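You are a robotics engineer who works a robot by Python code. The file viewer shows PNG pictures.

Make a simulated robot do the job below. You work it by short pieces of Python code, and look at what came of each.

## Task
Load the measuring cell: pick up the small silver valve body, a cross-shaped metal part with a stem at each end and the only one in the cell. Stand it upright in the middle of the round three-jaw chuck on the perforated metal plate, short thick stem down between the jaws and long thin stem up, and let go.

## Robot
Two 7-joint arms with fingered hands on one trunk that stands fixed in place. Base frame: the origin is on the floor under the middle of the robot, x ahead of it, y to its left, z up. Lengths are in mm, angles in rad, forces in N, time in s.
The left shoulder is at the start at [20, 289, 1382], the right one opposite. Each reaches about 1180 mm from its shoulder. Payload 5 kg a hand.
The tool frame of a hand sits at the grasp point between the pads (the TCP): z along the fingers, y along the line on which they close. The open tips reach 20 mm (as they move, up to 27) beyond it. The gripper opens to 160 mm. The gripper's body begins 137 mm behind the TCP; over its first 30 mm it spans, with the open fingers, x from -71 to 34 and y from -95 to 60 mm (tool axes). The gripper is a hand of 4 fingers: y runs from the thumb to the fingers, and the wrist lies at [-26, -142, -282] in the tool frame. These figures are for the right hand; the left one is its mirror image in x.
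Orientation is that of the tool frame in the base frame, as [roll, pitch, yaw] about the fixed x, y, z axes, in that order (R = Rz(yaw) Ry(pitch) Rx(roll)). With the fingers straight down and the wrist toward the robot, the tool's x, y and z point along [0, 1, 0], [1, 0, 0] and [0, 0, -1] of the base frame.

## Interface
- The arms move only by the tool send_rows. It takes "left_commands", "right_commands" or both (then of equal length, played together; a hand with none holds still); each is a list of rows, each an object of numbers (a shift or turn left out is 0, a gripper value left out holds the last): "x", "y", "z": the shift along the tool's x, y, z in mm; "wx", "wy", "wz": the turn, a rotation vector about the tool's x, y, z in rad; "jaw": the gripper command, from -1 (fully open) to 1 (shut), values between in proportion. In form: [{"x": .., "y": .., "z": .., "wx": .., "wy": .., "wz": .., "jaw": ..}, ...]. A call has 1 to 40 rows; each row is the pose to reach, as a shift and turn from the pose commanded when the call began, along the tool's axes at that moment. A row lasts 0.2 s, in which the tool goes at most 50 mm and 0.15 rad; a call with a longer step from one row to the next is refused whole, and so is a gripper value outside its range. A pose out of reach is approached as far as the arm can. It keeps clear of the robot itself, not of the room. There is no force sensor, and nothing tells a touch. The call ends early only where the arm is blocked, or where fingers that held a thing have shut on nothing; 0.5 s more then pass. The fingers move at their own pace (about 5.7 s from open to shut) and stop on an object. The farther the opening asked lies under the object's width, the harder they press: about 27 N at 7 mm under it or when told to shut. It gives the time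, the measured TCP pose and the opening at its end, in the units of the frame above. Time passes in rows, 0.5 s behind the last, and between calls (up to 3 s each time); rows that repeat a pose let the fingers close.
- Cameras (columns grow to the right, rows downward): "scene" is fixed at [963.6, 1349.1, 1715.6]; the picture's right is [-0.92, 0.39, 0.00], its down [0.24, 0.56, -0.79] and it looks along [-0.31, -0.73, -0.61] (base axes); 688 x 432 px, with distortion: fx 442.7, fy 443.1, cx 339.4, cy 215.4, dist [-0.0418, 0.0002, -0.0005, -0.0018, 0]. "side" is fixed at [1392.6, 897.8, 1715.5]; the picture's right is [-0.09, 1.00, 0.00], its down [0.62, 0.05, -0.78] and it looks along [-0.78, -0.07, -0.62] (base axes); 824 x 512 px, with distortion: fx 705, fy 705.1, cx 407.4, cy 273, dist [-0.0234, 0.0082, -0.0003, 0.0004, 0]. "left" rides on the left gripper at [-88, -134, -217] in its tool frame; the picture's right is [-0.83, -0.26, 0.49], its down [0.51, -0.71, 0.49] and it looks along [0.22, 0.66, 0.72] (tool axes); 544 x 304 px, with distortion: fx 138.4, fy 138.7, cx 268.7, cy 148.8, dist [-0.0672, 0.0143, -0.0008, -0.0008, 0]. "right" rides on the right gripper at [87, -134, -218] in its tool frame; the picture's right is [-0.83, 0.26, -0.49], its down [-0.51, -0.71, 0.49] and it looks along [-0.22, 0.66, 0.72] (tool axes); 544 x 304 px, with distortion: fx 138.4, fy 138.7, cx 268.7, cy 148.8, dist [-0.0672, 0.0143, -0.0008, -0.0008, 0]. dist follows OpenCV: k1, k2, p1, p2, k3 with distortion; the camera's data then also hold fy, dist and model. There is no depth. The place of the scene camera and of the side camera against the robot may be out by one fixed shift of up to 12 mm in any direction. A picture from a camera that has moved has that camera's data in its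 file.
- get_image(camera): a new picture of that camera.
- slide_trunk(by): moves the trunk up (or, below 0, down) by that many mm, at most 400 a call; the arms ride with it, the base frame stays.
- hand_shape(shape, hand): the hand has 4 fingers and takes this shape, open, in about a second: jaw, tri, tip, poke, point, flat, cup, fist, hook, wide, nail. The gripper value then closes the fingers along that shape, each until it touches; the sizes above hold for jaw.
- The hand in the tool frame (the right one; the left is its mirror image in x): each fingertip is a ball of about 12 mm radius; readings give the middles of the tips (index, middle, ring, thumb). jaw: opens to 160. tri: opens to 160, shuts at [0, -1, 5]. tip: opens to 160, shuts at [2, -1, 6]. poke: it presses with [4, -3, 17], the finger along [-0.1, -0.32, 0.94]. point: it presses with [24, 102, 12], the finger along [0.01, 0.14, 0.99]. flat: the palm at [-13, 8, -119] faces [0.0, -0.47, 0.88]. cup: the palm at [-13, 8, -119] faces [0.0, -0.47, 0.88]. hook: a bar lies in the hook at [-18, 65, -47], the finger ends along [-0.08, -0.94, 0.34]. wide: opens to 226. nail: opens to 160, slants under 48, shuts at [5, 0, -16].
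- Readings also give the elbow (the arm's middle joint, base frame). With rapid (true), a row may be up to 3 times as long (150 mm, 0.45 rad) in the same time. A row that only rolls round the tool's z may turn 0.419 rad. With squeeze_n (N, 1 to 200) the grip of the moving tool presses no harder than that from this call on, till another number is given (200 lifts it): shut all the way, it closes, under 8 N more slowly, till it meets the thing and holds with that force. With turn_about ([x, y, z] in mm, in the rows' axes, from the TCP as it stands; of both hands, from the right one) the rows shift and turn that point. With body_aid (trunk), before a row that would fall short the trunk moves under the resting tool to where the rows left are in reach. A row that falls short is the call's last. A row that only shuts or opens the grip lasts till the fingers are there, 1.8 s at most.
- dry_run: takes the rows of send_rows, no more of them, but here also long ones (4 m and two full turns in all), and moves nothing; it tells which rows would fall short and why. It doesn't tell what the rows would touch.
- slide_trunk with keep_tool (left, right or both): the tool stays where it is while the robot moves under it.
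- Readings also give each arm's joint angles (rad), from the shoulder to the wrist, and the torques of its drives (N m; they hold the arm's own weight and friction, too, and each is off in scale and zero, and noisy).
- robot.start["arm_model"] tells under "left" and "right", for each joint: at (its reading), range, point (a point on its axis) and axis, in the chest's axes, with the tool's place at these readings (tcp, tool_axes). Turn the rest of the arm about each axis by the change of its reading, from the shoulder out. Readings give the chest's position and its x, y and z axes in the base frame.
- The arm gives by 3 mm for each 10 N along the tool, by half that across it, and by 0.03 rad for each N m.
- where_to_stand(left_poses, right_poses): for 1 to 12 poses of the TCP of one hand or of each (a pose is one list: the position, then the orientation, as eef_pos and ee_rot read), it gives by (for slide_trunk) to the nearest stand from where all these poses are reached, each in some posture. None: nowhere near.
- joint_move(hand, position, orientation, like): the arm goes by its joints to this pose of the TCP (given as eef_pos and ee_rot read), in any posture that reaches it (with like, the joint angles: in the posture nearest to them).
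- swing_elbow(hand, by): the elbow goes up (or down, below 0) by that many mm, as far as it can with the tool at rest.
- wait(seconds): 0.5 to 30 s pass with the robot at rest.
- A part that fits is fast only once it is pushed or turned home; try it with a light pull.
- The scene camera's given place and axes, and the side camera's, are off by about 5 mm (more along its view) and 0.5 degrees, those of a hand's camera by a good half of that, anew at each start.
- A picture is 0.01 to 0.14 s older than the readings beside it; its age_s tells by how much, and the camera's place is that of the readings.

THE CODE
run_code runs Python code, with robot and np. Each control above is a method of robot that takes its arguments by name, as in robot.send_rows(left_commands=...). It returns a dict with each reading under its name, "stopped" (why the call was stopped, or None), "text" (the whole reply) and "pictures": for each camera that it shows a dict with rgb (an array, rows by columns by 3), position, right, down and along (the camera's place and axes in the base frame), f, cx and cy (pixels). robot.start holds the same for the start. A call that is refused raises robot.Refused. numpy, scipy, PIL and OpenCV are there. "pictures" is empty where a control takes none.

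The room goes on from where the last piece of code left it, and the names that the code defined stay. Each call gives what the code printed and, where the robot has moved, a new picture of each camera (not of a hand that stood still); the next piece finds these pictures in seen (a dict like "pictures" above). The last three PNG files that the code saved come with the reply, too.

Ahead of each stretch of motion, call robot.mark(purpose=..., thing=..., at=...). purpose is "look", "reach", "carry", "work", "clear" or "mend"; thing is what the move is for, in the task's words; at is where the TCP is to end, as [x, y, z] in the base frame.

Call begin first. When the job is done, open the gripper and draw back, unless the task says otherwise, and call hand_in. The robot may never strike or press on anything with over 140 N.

Request:
begin()

```text
The code runs in /workdir/runs/start0.
time_s: 0.0
left_eef_pos: [139.9, 651.0, 1213.0]
left_ee_rot: [-3.14, 0.001, 1.569]
left_opening: 159.7
left_shape: jaw
left_fingertips: [[-11.3, 90.8, 5.2], [19.2, 91.5, 6.1], [48.6, 92.3, -0.4], [0.8, -93.2, 3.4]]
left_joint angles: [2.546, 0.288, -1.822, 2.337, -1.901, 1.463, 0.494]
left_joint torques: [9.73, -16.65, -11.93, -11.11, 1.68, 3.96, 0.07]
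left_elbow: [247.9, 448.4, 1734.9]
right_eef_pos: [642.2, 77.7, 1292.2]
right_ee_rot: [-3.138, 0.002, 1.572]
right_opening: 159.6
right_shape: jaw
right_fingertips: [[11.3, 90.1, 5.4], [-19.6, 91.4, 5.8], [-47.4, 92.9, 0.0], [-0.7, -93.0, 3.5]]
right_joint angles: [2.447, 0.105, 1.014, 1.733, 1.737, 1.018, -1.623]
right_joint torques: [36.62, 14.5, 15.32, -18.42, -3.92, -0.39, 0.22]
right_elbow: [322.1, -305.3, 1714.5]
trunk travel left (down, up): [-383.0, 307.0]
chest position: [7.4, 5.8, 1381.3]
chest axes: [[1.0, 0.0004, -0.005], [-0.0004, 1.0, -0.0035], [0.005, 0.0035, 1.0]]
at 0 s; pictures: scene, right, left, side
```

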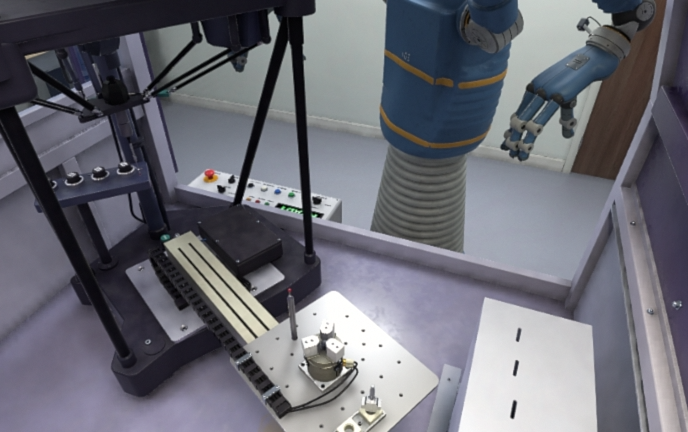

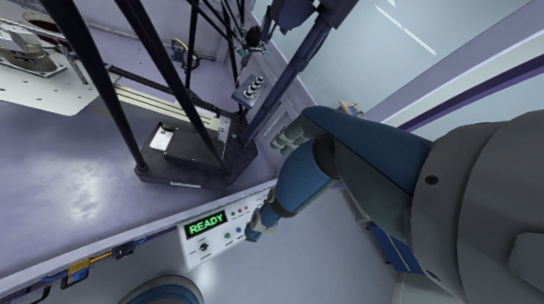

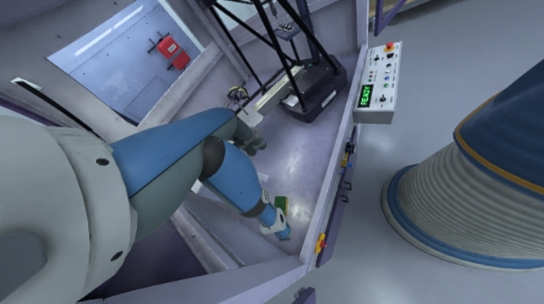

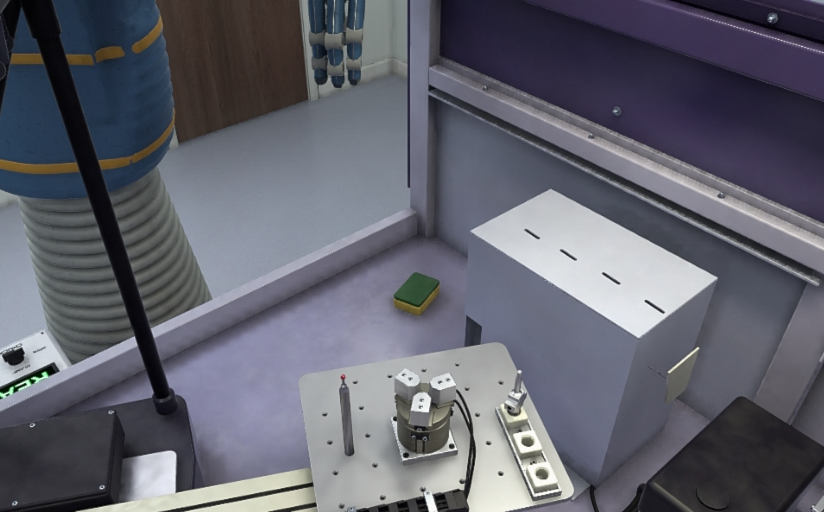

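```python
import cv2, json
from PIL import Image
S=robot.start
print(S.keys())
for k,v in S['pictures'].items():
    print(k,{a:(b if a!='rgb' else b.shape) for a,b in v.items()})
print(json.dumps(S['arm_model'],default=str))
def crop(p,box,s,name):
    im=Image.fromarray(np.asarray(p['rgb']).astype(np.uint8)).crop(box)
    im=im.resize((im.width*s,im.height*s),Image.BICUBIC); im.save(name)
crop(S['pictures']['side'],(380,350,580,512),6,'a.png')
crop(S['pictures']['scene'],(270,280,430,432),6,'b.png')
```

```text
dict_keys(['stopped', 'text', 'time_s', 'left_eef_pos', 'left_ee_rot', 'left_opening', 'left_shape', 'left_fingertips', 'left_joint angles', 'left_joint torques', 'left_elbow', 'right_eef_pos', 'right_ee_rot', 'right_opening', 'right_shape', 'right_fingertips', 'right_joint angles', 'right_joint torques', 'right_elbow', 'trunk travel left (down, up)', 'chest position', 'chest axes', 'pictures', 'arm_model'])
scene {'position': array([ 963.6, 1349.1, 1715.6]), 'right': array([-0.9203,  0.3911,  0.    ]), 'down': array([ 0.2391,  0.5625, -0.7915]), 'along': array([-0.3096, -0.7284, -0.6112]), 'f': 442.7, 'cx': 339.4, 'cy': 215.4, 'fy': 443.1, 'dist': array([-0.0418,  0.0002, -0.0005, -0.0018,  0.    ]), 'model': 'radial', 'age_s': 0.105, 'rgb': (432, 688, 3)}
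right {'position': array([ 509.3,  166.2, 1510.4]), 'right': array([ 0.2594, -0.8344,  0.4863]), 'down': array([-0.709 , -0.5064, -0.4907]), 'along': array([ 0.6557, -0.2175, -0.723 ]), 'f': 138.4, 'cx': 268.7, 'cy': 148.8, 'fy': 138.7, 'dist': array([-0.0672,  0.0143, -0.0008, -0.0008,  0.    ]), 'model': 'radial', 'age_s': 0.091, 'rgb': (304, 544, 3)}
left {'position': array([   7.7,  563.2, 1431.4]), 'right': array([-0.2591, -0.8356, -0.4843]), 'down': array([-0.7104,  0.5046, -0.4906]), 'along': array([ 0.6544,  0.2169, -0.7244]), 'f': 138.4, 'cx': 268.7, 'cy': 148.8, 'fy': 138.7, 'dist': array([-0.0672,  0.0143, -0.0008, -0.0008,  0.    ]), 'model': 'radial', 'age_s': 0.099, 'rgb': (304, 544, 3)}
side {'position': array([1392.6,  897.8, 1715.5]), 'right': array([-0.085 ,  0.9964,  0.    ]), 'down': array([ 0.6214,  0.053 , -0.7817]), 'along': array([-0.7788, -0.0665, -0.6237]), 'f': 705.0, 'cx': 407.4, 'cy': 273.0, 'fy': 705.1, 'dist': array([-0.0234,  0.0082, -0.0003,  0.0004,  0.    ]), 'model': 'radial', 'age_s': 0.113, 'rgb': (512, 824, 3)}
{"left": {"at": [2.54713, 0.28746, -1.82177, 2.33752, -1.90066, 1.46224, 0.49358], "range": [[-1.15192, 2.96706], [-0.40143, 2.56563], [-2.56563, 2.56563], [0.03491, 2.51327], [-2.86234, 2.86234], [-2.00713, 2.00713], [-3.00197, 3.00197]], "point": [[13.1, 203.3, 1.7], [13.1, 284.2, 2.0], [84.6, 321.8, 109.1], [239.1, 441.9, 355.9], [160.7, 533.9, 292.3], [-15.7, 667.0, 119.3], [17.8, 667.3, 75.7]], "axis": [[0.0, -1.0, -0.0035], [-0.8312, -0.002, 0.556], [-0.5332, -0.2807, -0.7981], [-0.766, -0.2404, 0.5962], [0.6286, -0.4744, 0.6163], [-0.3756, -0.8791, -0.2936], [-0.6089, -0.0048, 0.7932]], "slides": [false, false, false, false, false, false, false], "tcp": [129.2, 642.3, -161.5], "tool_axes": [[-0.0003, 1.0, 0.0058], [1.0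, 0.0002, 0.0089], [0.0089, 0.0058, -0.9999]]}, "right": {"at": [2.44713, 0.10542, 1.01473, 1.73381, 1.73643, 1.017, -1.62316], "range": [[-1.15192, 2.96706], [-0.40143, 2.56563], [-2.56563, 2.56563], [0.03491, 2.51327], [-2.86234, 2.86234], [-2.00713, 2.00713], [-3.00197, 3.00197]], "point": [[13.1, -213.1, 0.2], [13.1, -294.0, 0.0], [98.0, -308.4, 102.8], [312.1, -312.9, 333.8], [383.3, -199.3, 307.7], [483.0, 39.8, 199.6], [516.5, 40.1, 156.0]], "axis": [[0.0, -1.0, -0.0035], [0.7715, 0.0023, -0.6362], [0.6327, -0.1079, 0.7669], [-0.62, 0.5229, 0.585], [0.3553, 0.8518, -0.3848], [-0.7922, 0.0559, -0.6077], [0.6089, 0.0051, -0.7932]], "slides": [false, false, false, false, false, false, false], "tcp": [627.9, 68.0, -80.9], "tool_axes": [[-0.0003, 1.0, 0.0061], [1.0, 0.0003, 0.0089], [0.0089, 0.0061, -0.9999]]}}
at 0 s; pictures: a.png, b.png
```

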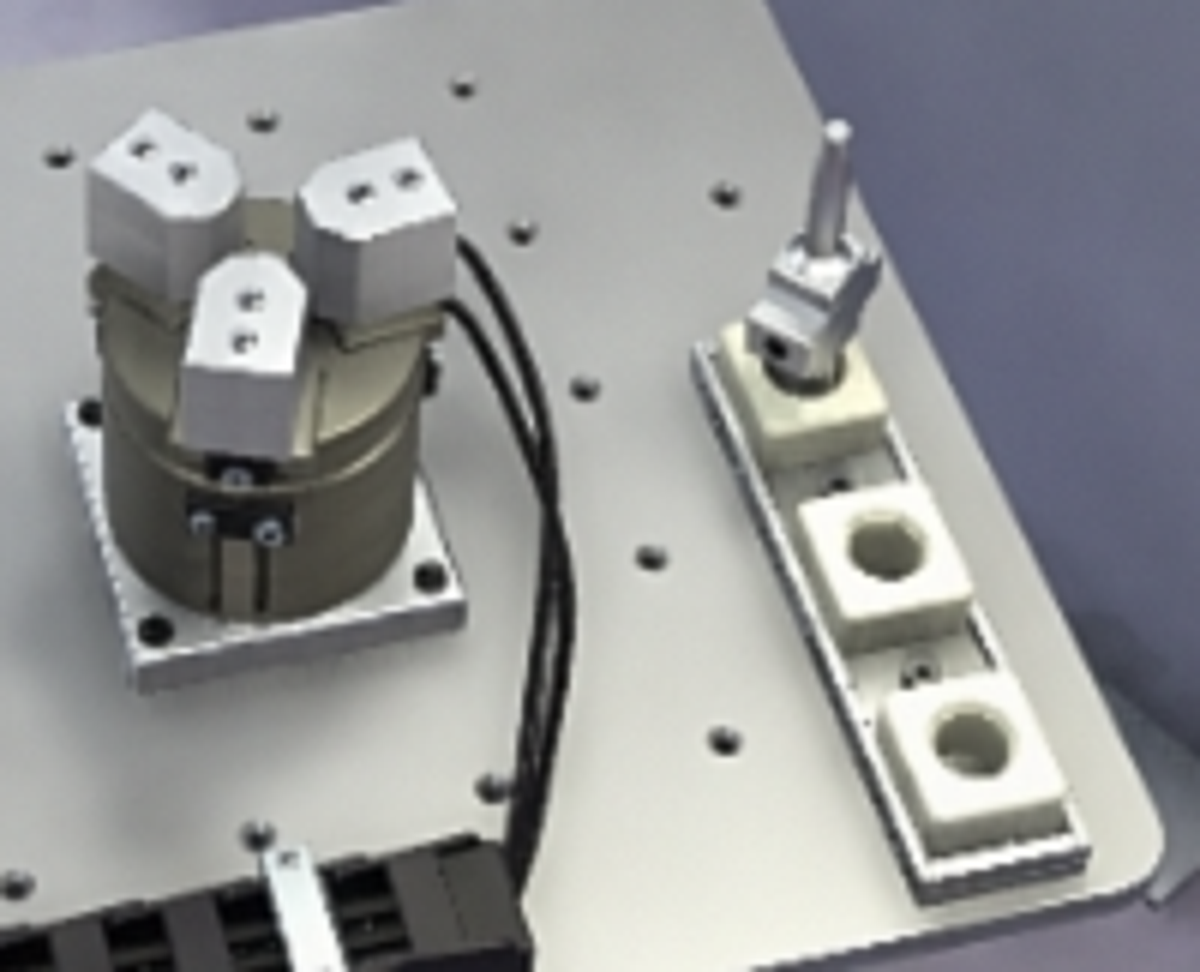

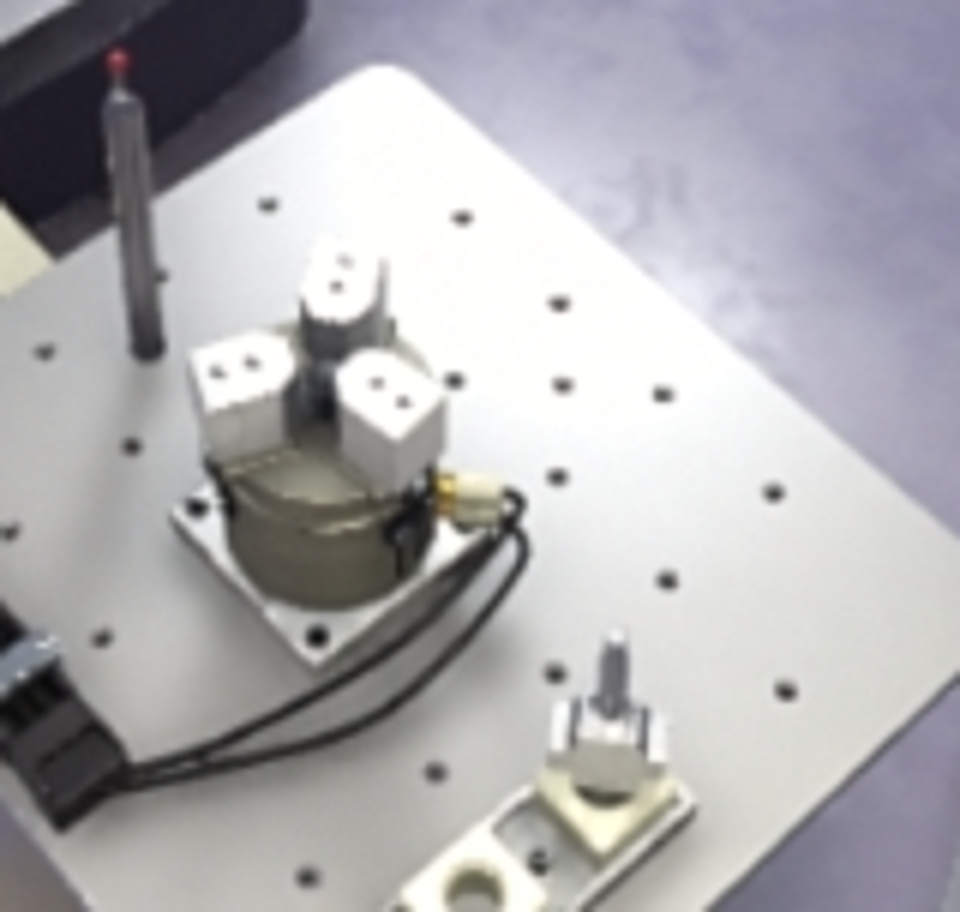

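```python
from scipy.spatial.transform import Rotation as Rot
from scipy.optimize import least_squares
def K(p): return np.array([[p['f'],0,p['cx']],[0,p.get('fy',p['f']),p['cy']],[0,0,1.]])
def Rc(p):
    R=np.array([p['right'],p['down'],p['along']],float)
    u,s,vt=np.linalg.svd(R); return u@vt
def ray(p,uv):
    n=cv2.undistortPointsIter(np.array([[uv]],float),K(p),np.array(p['dist'],float),None,None,(3,100,1e-9))[0,0]
    d=Rc(p).T@np.array([n[0],n[1],1]); return np.array(p['position'],float),d/np.linalg.norm(d)
def proj(p,X):
    X=np.atleast_2d(np.array(X,float)); c=(X-np.array(p['position']))@Rc(p).T
    uv,_=cv2.projectPoints(c,np.zeros(3),np.zeros(3),K(p),np.array(p['dist'],float)); return uv[:,0,:]
def tri(obs):
    A=np.zeros((3,3));b=np.zeros(3);rs=[]
    for p,uv in obs:
        o,d=ray(p,uv);M=np.eye(3)-np.outer(d,d);A+=M;b+=M@o;rs.append((o,M))
    X=np.linalg.solve(A,b); return X,[round(float(np.linalg.norm(M@(X-o))),2) for o,M in rs]
def onz(p,uv,z):
    o,d=ray(p,uv); return o+d*(z-o[2])/d[2]
def avg(cam,n=8):
    ims=[]
    for i in range(n):
        r=robot.get_image(camera=cam); p=r['pictures'][cam]; ims.append(np.asarray(p['rgb']).astype(float))
    p=dict(p); p['rgb']=np.mean(ims,0); return p
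def crop(p,box,s,name,pts=None,gam=1.0,grid=0):
    a=np.clip(np.asarray(p['rgb']).astype(float),0,255)
    a=255*(a/255)**gam
    a=a[box[1]:box[3],box[0]:box[2]].astype(np.float32)
    a=cv2.resize(a,None,fx=s,fy=s,interpolation=cv2.INTER_CUBIC)
    a=np.ascontiguousarray(np.clip(a,0,255).astype(np.uint8))
    if pts is not None:
        for q in pts:
            c=(int(round((q[0]-box[0]+.5)*s-.5)),int(round((q[1]-box[1]+.5)*s-.5)))
            cv2.circle(a,c,2,(255,0,0),-1)
    Image.fromarray(a).save(name)
def un(box,s,xy): return (box[0]+(xy[0]+.5)/s-.5, box[1]+(xy[1]+.5)/s-.5)
side0=avg('side'); scene0=avg('scene')
r=robot.get_image(camera='side'); print(r['text'])
crop(side0,(490,360,545,435),14,'a.png')
crop(scene0,(345,375,400,432),16,'b.png')
bs=(380,350,580,512); bc=(270,280,430,432)
def T(a,b): return tri([(side0,un(bs,6,a)),(scene0,un(bc,6,b))])
print('tip',T((838,128),(617,636)))
for n,a,b in [('jawA outer',(144,149),(344,262)),('jawA inner',(181,171),(337,287)),('jawB outer',(407,178),(403,401)),('jawB inner',(361,192),(377,383)),('jawC inner',(252,298),(251,362)),('jawC outer',(245,341),(218,372)),('bolt',(155,630),(196,507)),('bolt2',(430,576),(316,636)),('sock2',(886,546),(474,888)),('screw',(838,487),(538,860)),('hole',(724,195),(785,690)),('hole',(522,233),(667,580)),('hole',(584,388),(554,673)),('hole',(651,557),(435,772)),('hole',(724,741),(307,877)),('hole',(462,88),(773,492))]:
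    print(n,T(a,b))
print('probe',tri([(side0,(343,377)),(scene0,un(bc,6,(119,62)))]))
```

```text
taken
tip (array([ 749.52184703,  991.59512173, 1042.55842276]), [5.08, 5.08])
jawA outer (array([ 772.19445665,  842.6712812 , 1046.20459192]), [5.29, 5.29])
jawA inner (array([ 777.90393499,  851.07153314, 1046.34533083]), [5.22, 5.22])
jawB outer (array([ 775.65722648,  898.91164595, 1046.69543167]), [4.81, 4.81])
jawB inner (array([ 780.16771969,  889.42521656, 1046.20946783]), [4.93, 4.93])
jawC inner (array([ 812.91429865,  868.53729604, 1047.84787039]), [4.91, 4.91])
jawC outer (array([ 823.3677582 ,  867.69338441, 1046.89914826]), [4.62, 4.62])
bolt (array([828.92690443, 849.95708719, 956.1753299 ]), [5.2, 5.2])
bolt2 (array([809.59090089, 908.99365434, 956.37457754]), [5.25, 5.25])
sock2 (array([ 799.23081325, 1007.60232187,  965.41572982]), [4.39, 4.39])
screw (array([ 774.60259395, 1000.2290314 ,  952.41210687]), [5.82, 5.82])
hole (array([677.57268067, 976.59852301, 941.89071761]), [5.22, 5.22])
hole (array([694.31250059, 927.3538091 , 942.25795862]), [5.02, 5.02])
hole (array([742.34801969, 942.96797127, 943.08396363]), [5.3, 5.3])
hole (array([789.95137019, 958.55787874, 943.04922992]), [5.42, 5.42])
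hole (array([837.99472707, 974.19801402, 943.29872436]), [5.47, 5.47])
hole (array([645.98587835, 911.27051163, 941.2189838 ]), [5.0, 5.0])
probe (array([ 821.46986621,  773.71594355, 1088.88078295]), [4.27, 4.27])
at 0 s; pictures: a.png, b.png
```

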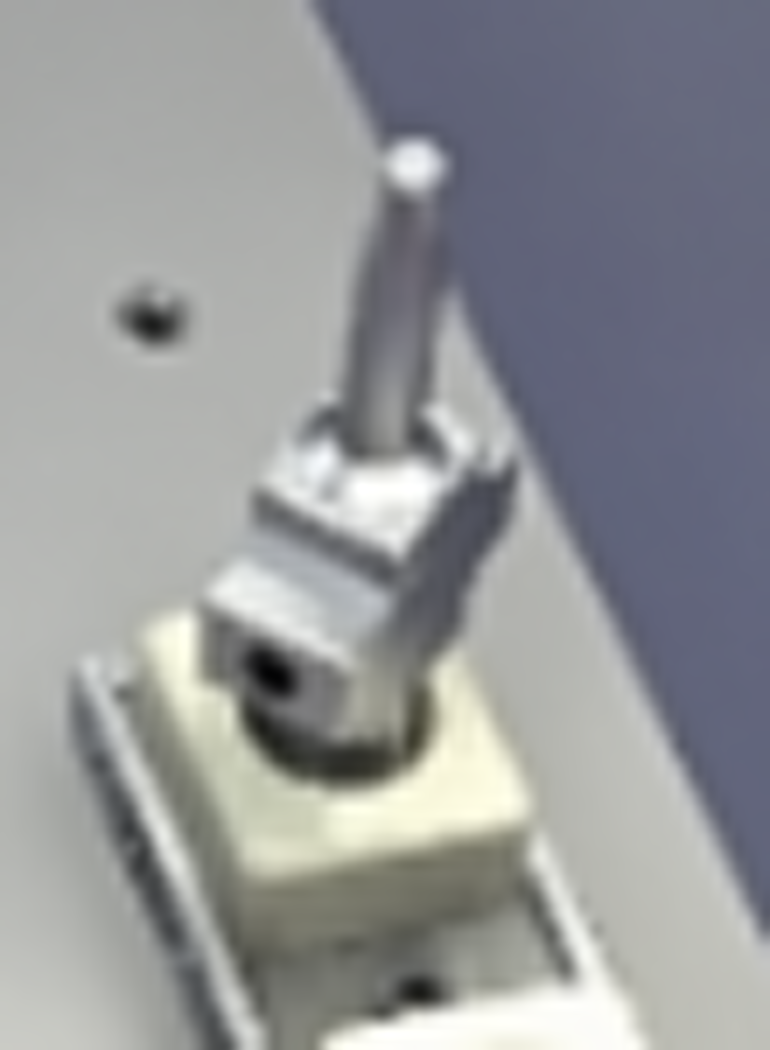

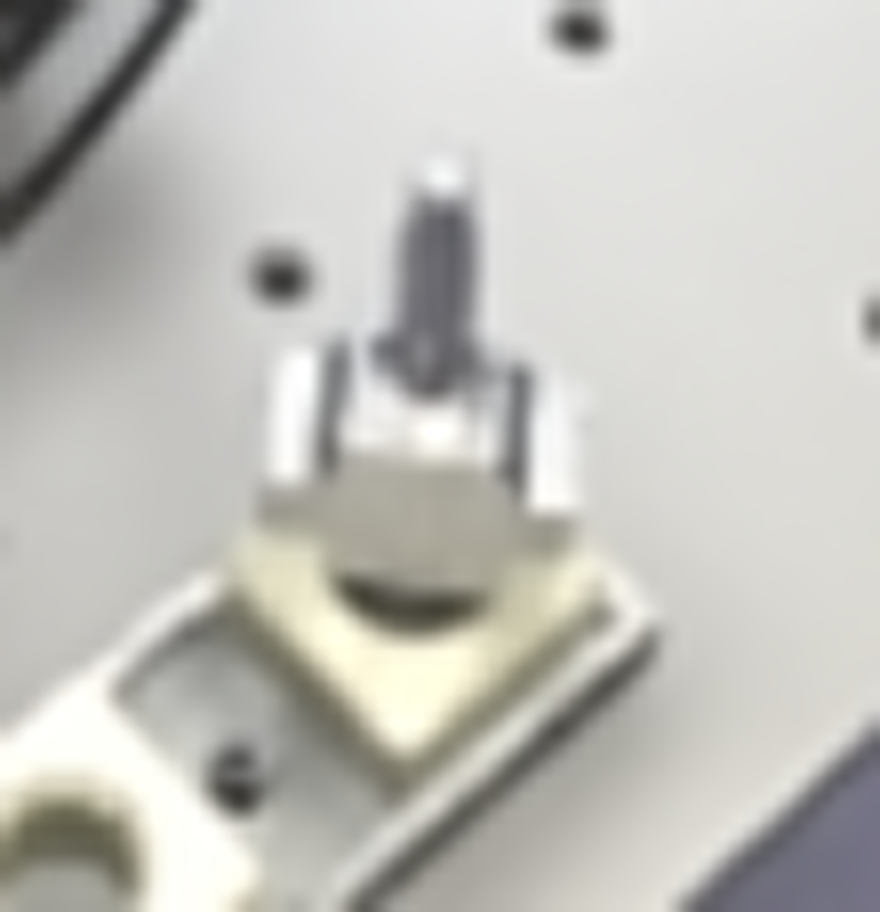

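```python
left0=avg('left'); right0=avg('right')
crop(left0,(0,0,544,304),3,'a.png',gam=.8)
crop(right0,(0,0,544,304),3,'b.png',gam=.8)
crop(scene0,(0,0,688,432),2,'c.png',gam=.8)
```

```text
at 0 s; pictures: a.png, b.png, c.png
```

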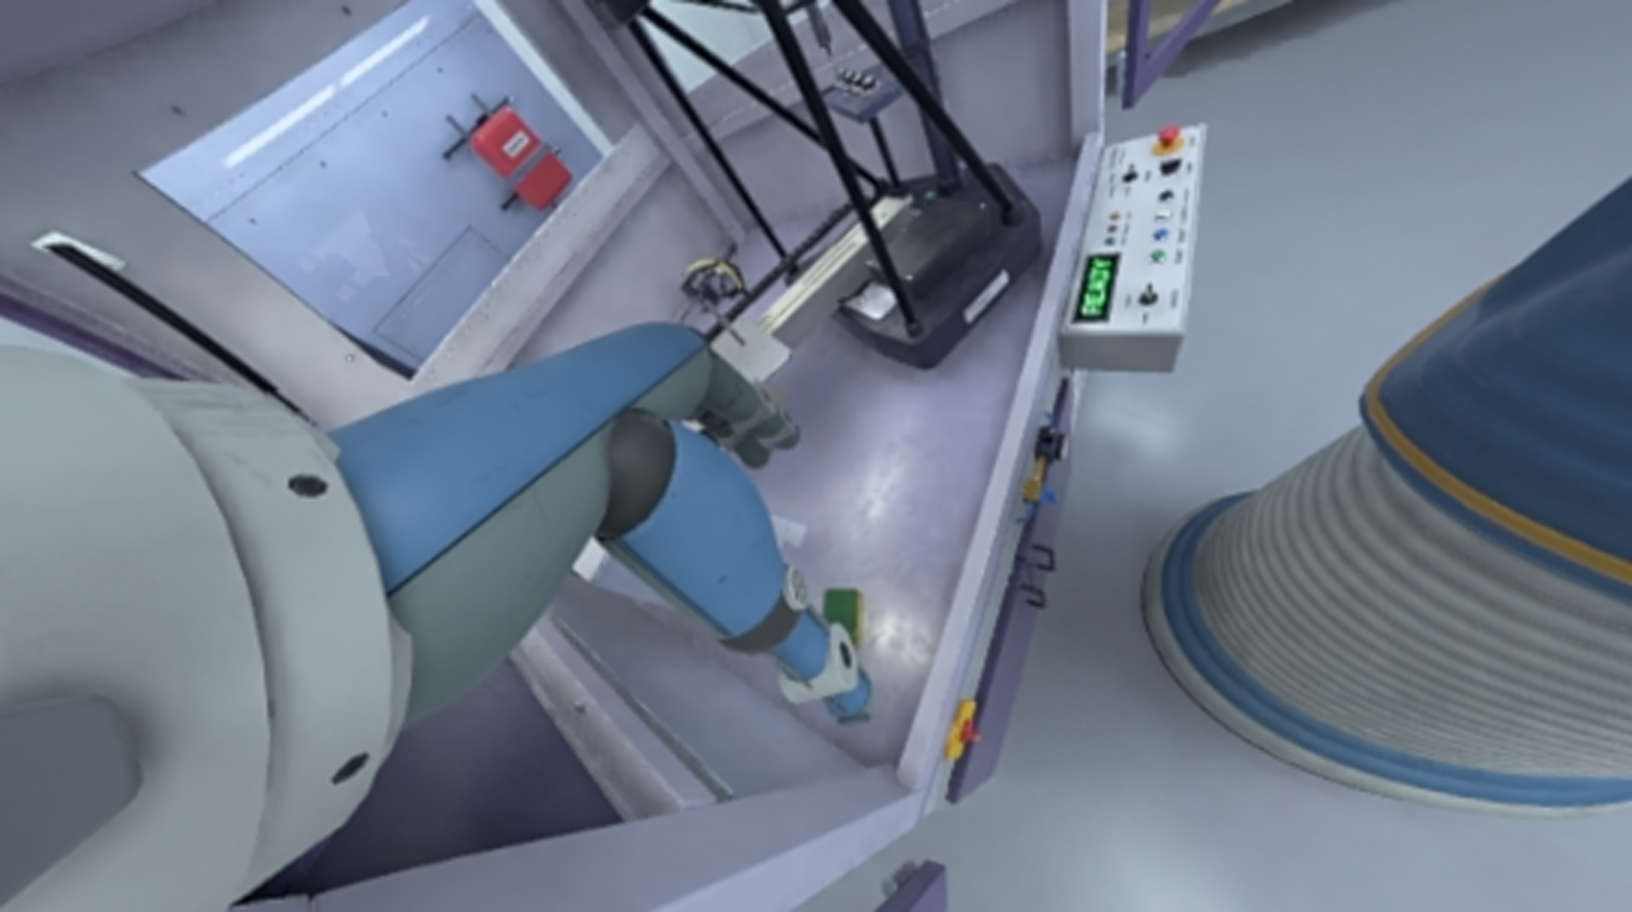

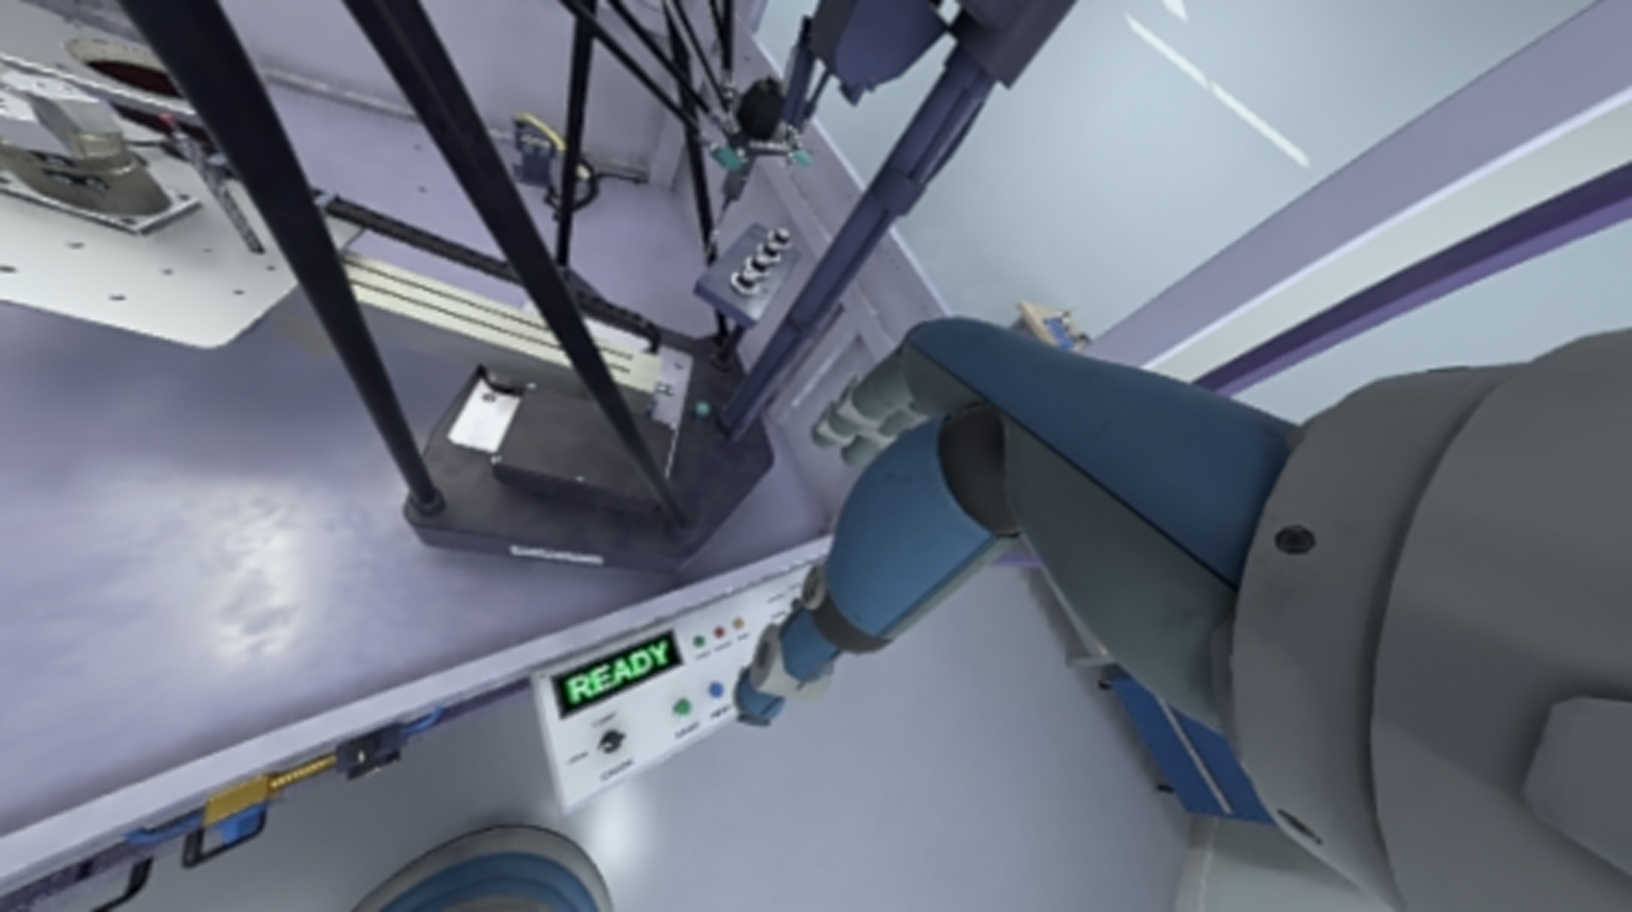

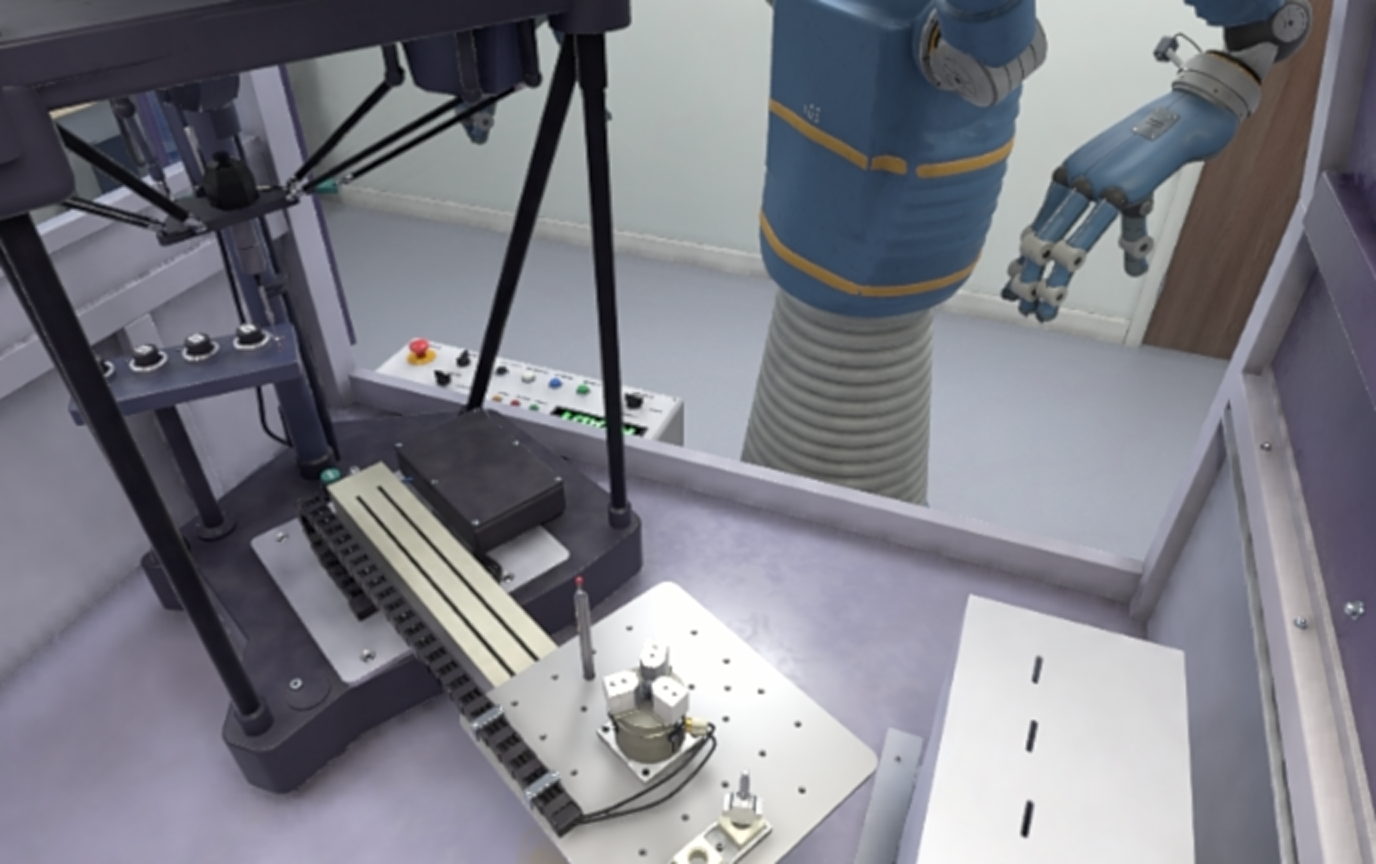

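```python
crop(side0,(0,0,824,512),2,'a.png',gam=.8)
crop(side0,(290,0,390,100),9,'b.png',gam=.8)
crop(scene0,(490,70,590,170),9,'c.png',gam=.8)
```

```text
at 0 s; pictures: a.png, b.png, c.png
```

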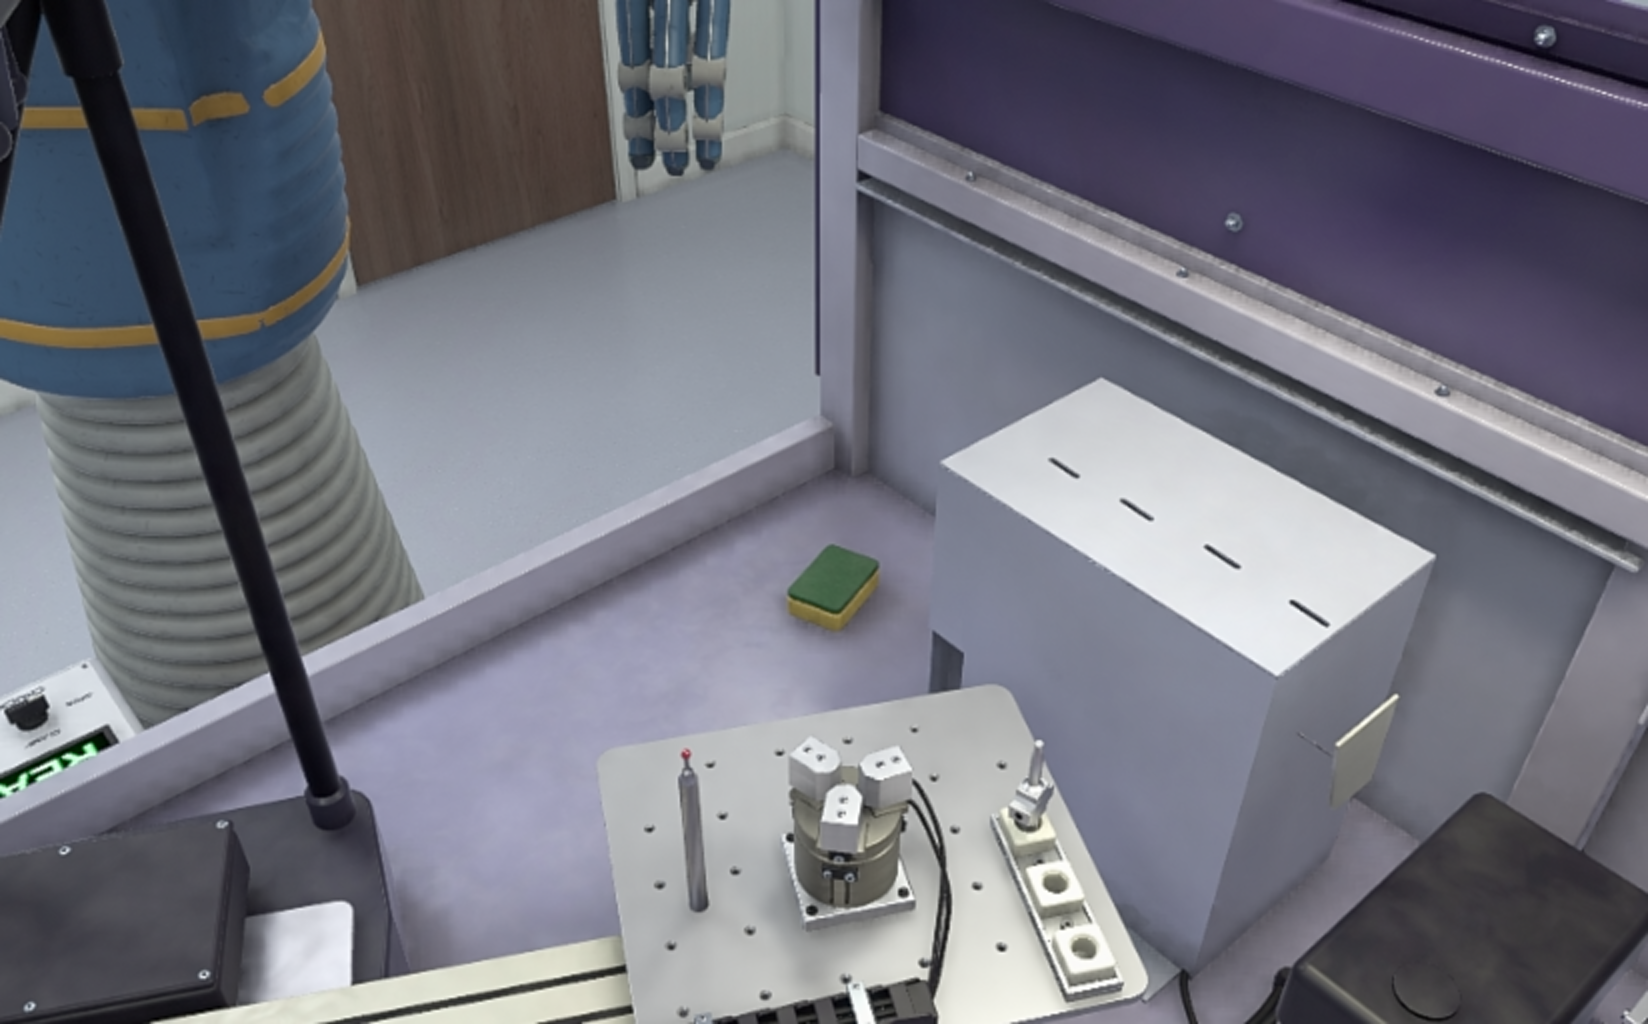

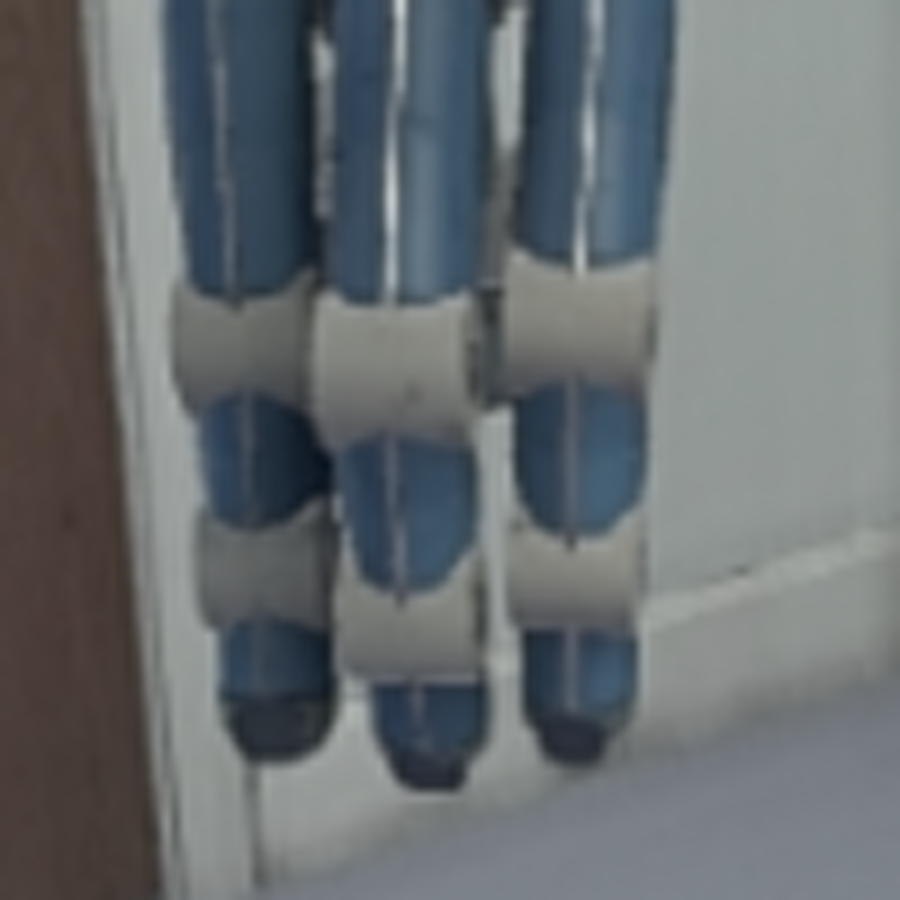

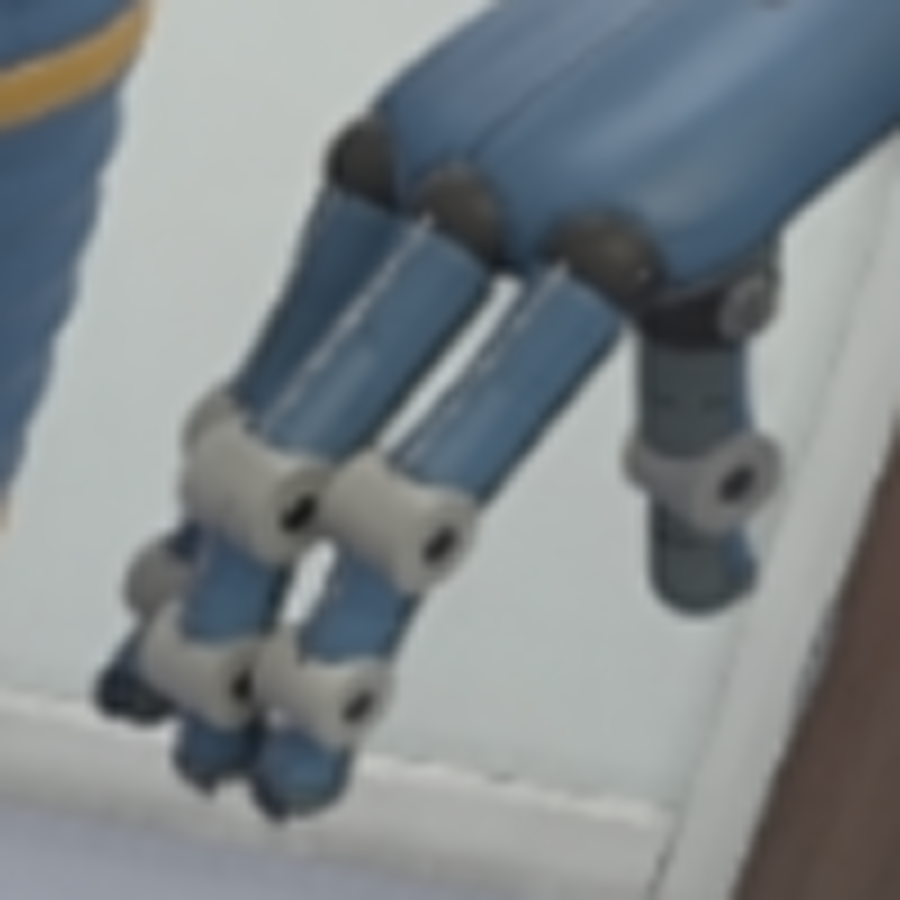

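```python
crop(right0,(0,0,140,130),8,'a.png',gam=1)
crop(side0,(290,330,590,512),5,'b.png',gam=1)
crop(scene0,(225,280,445,432),6,'c.png',gam=1.5)
```

```text
at 0 s; pictures: a.png, b.png, c.png
```

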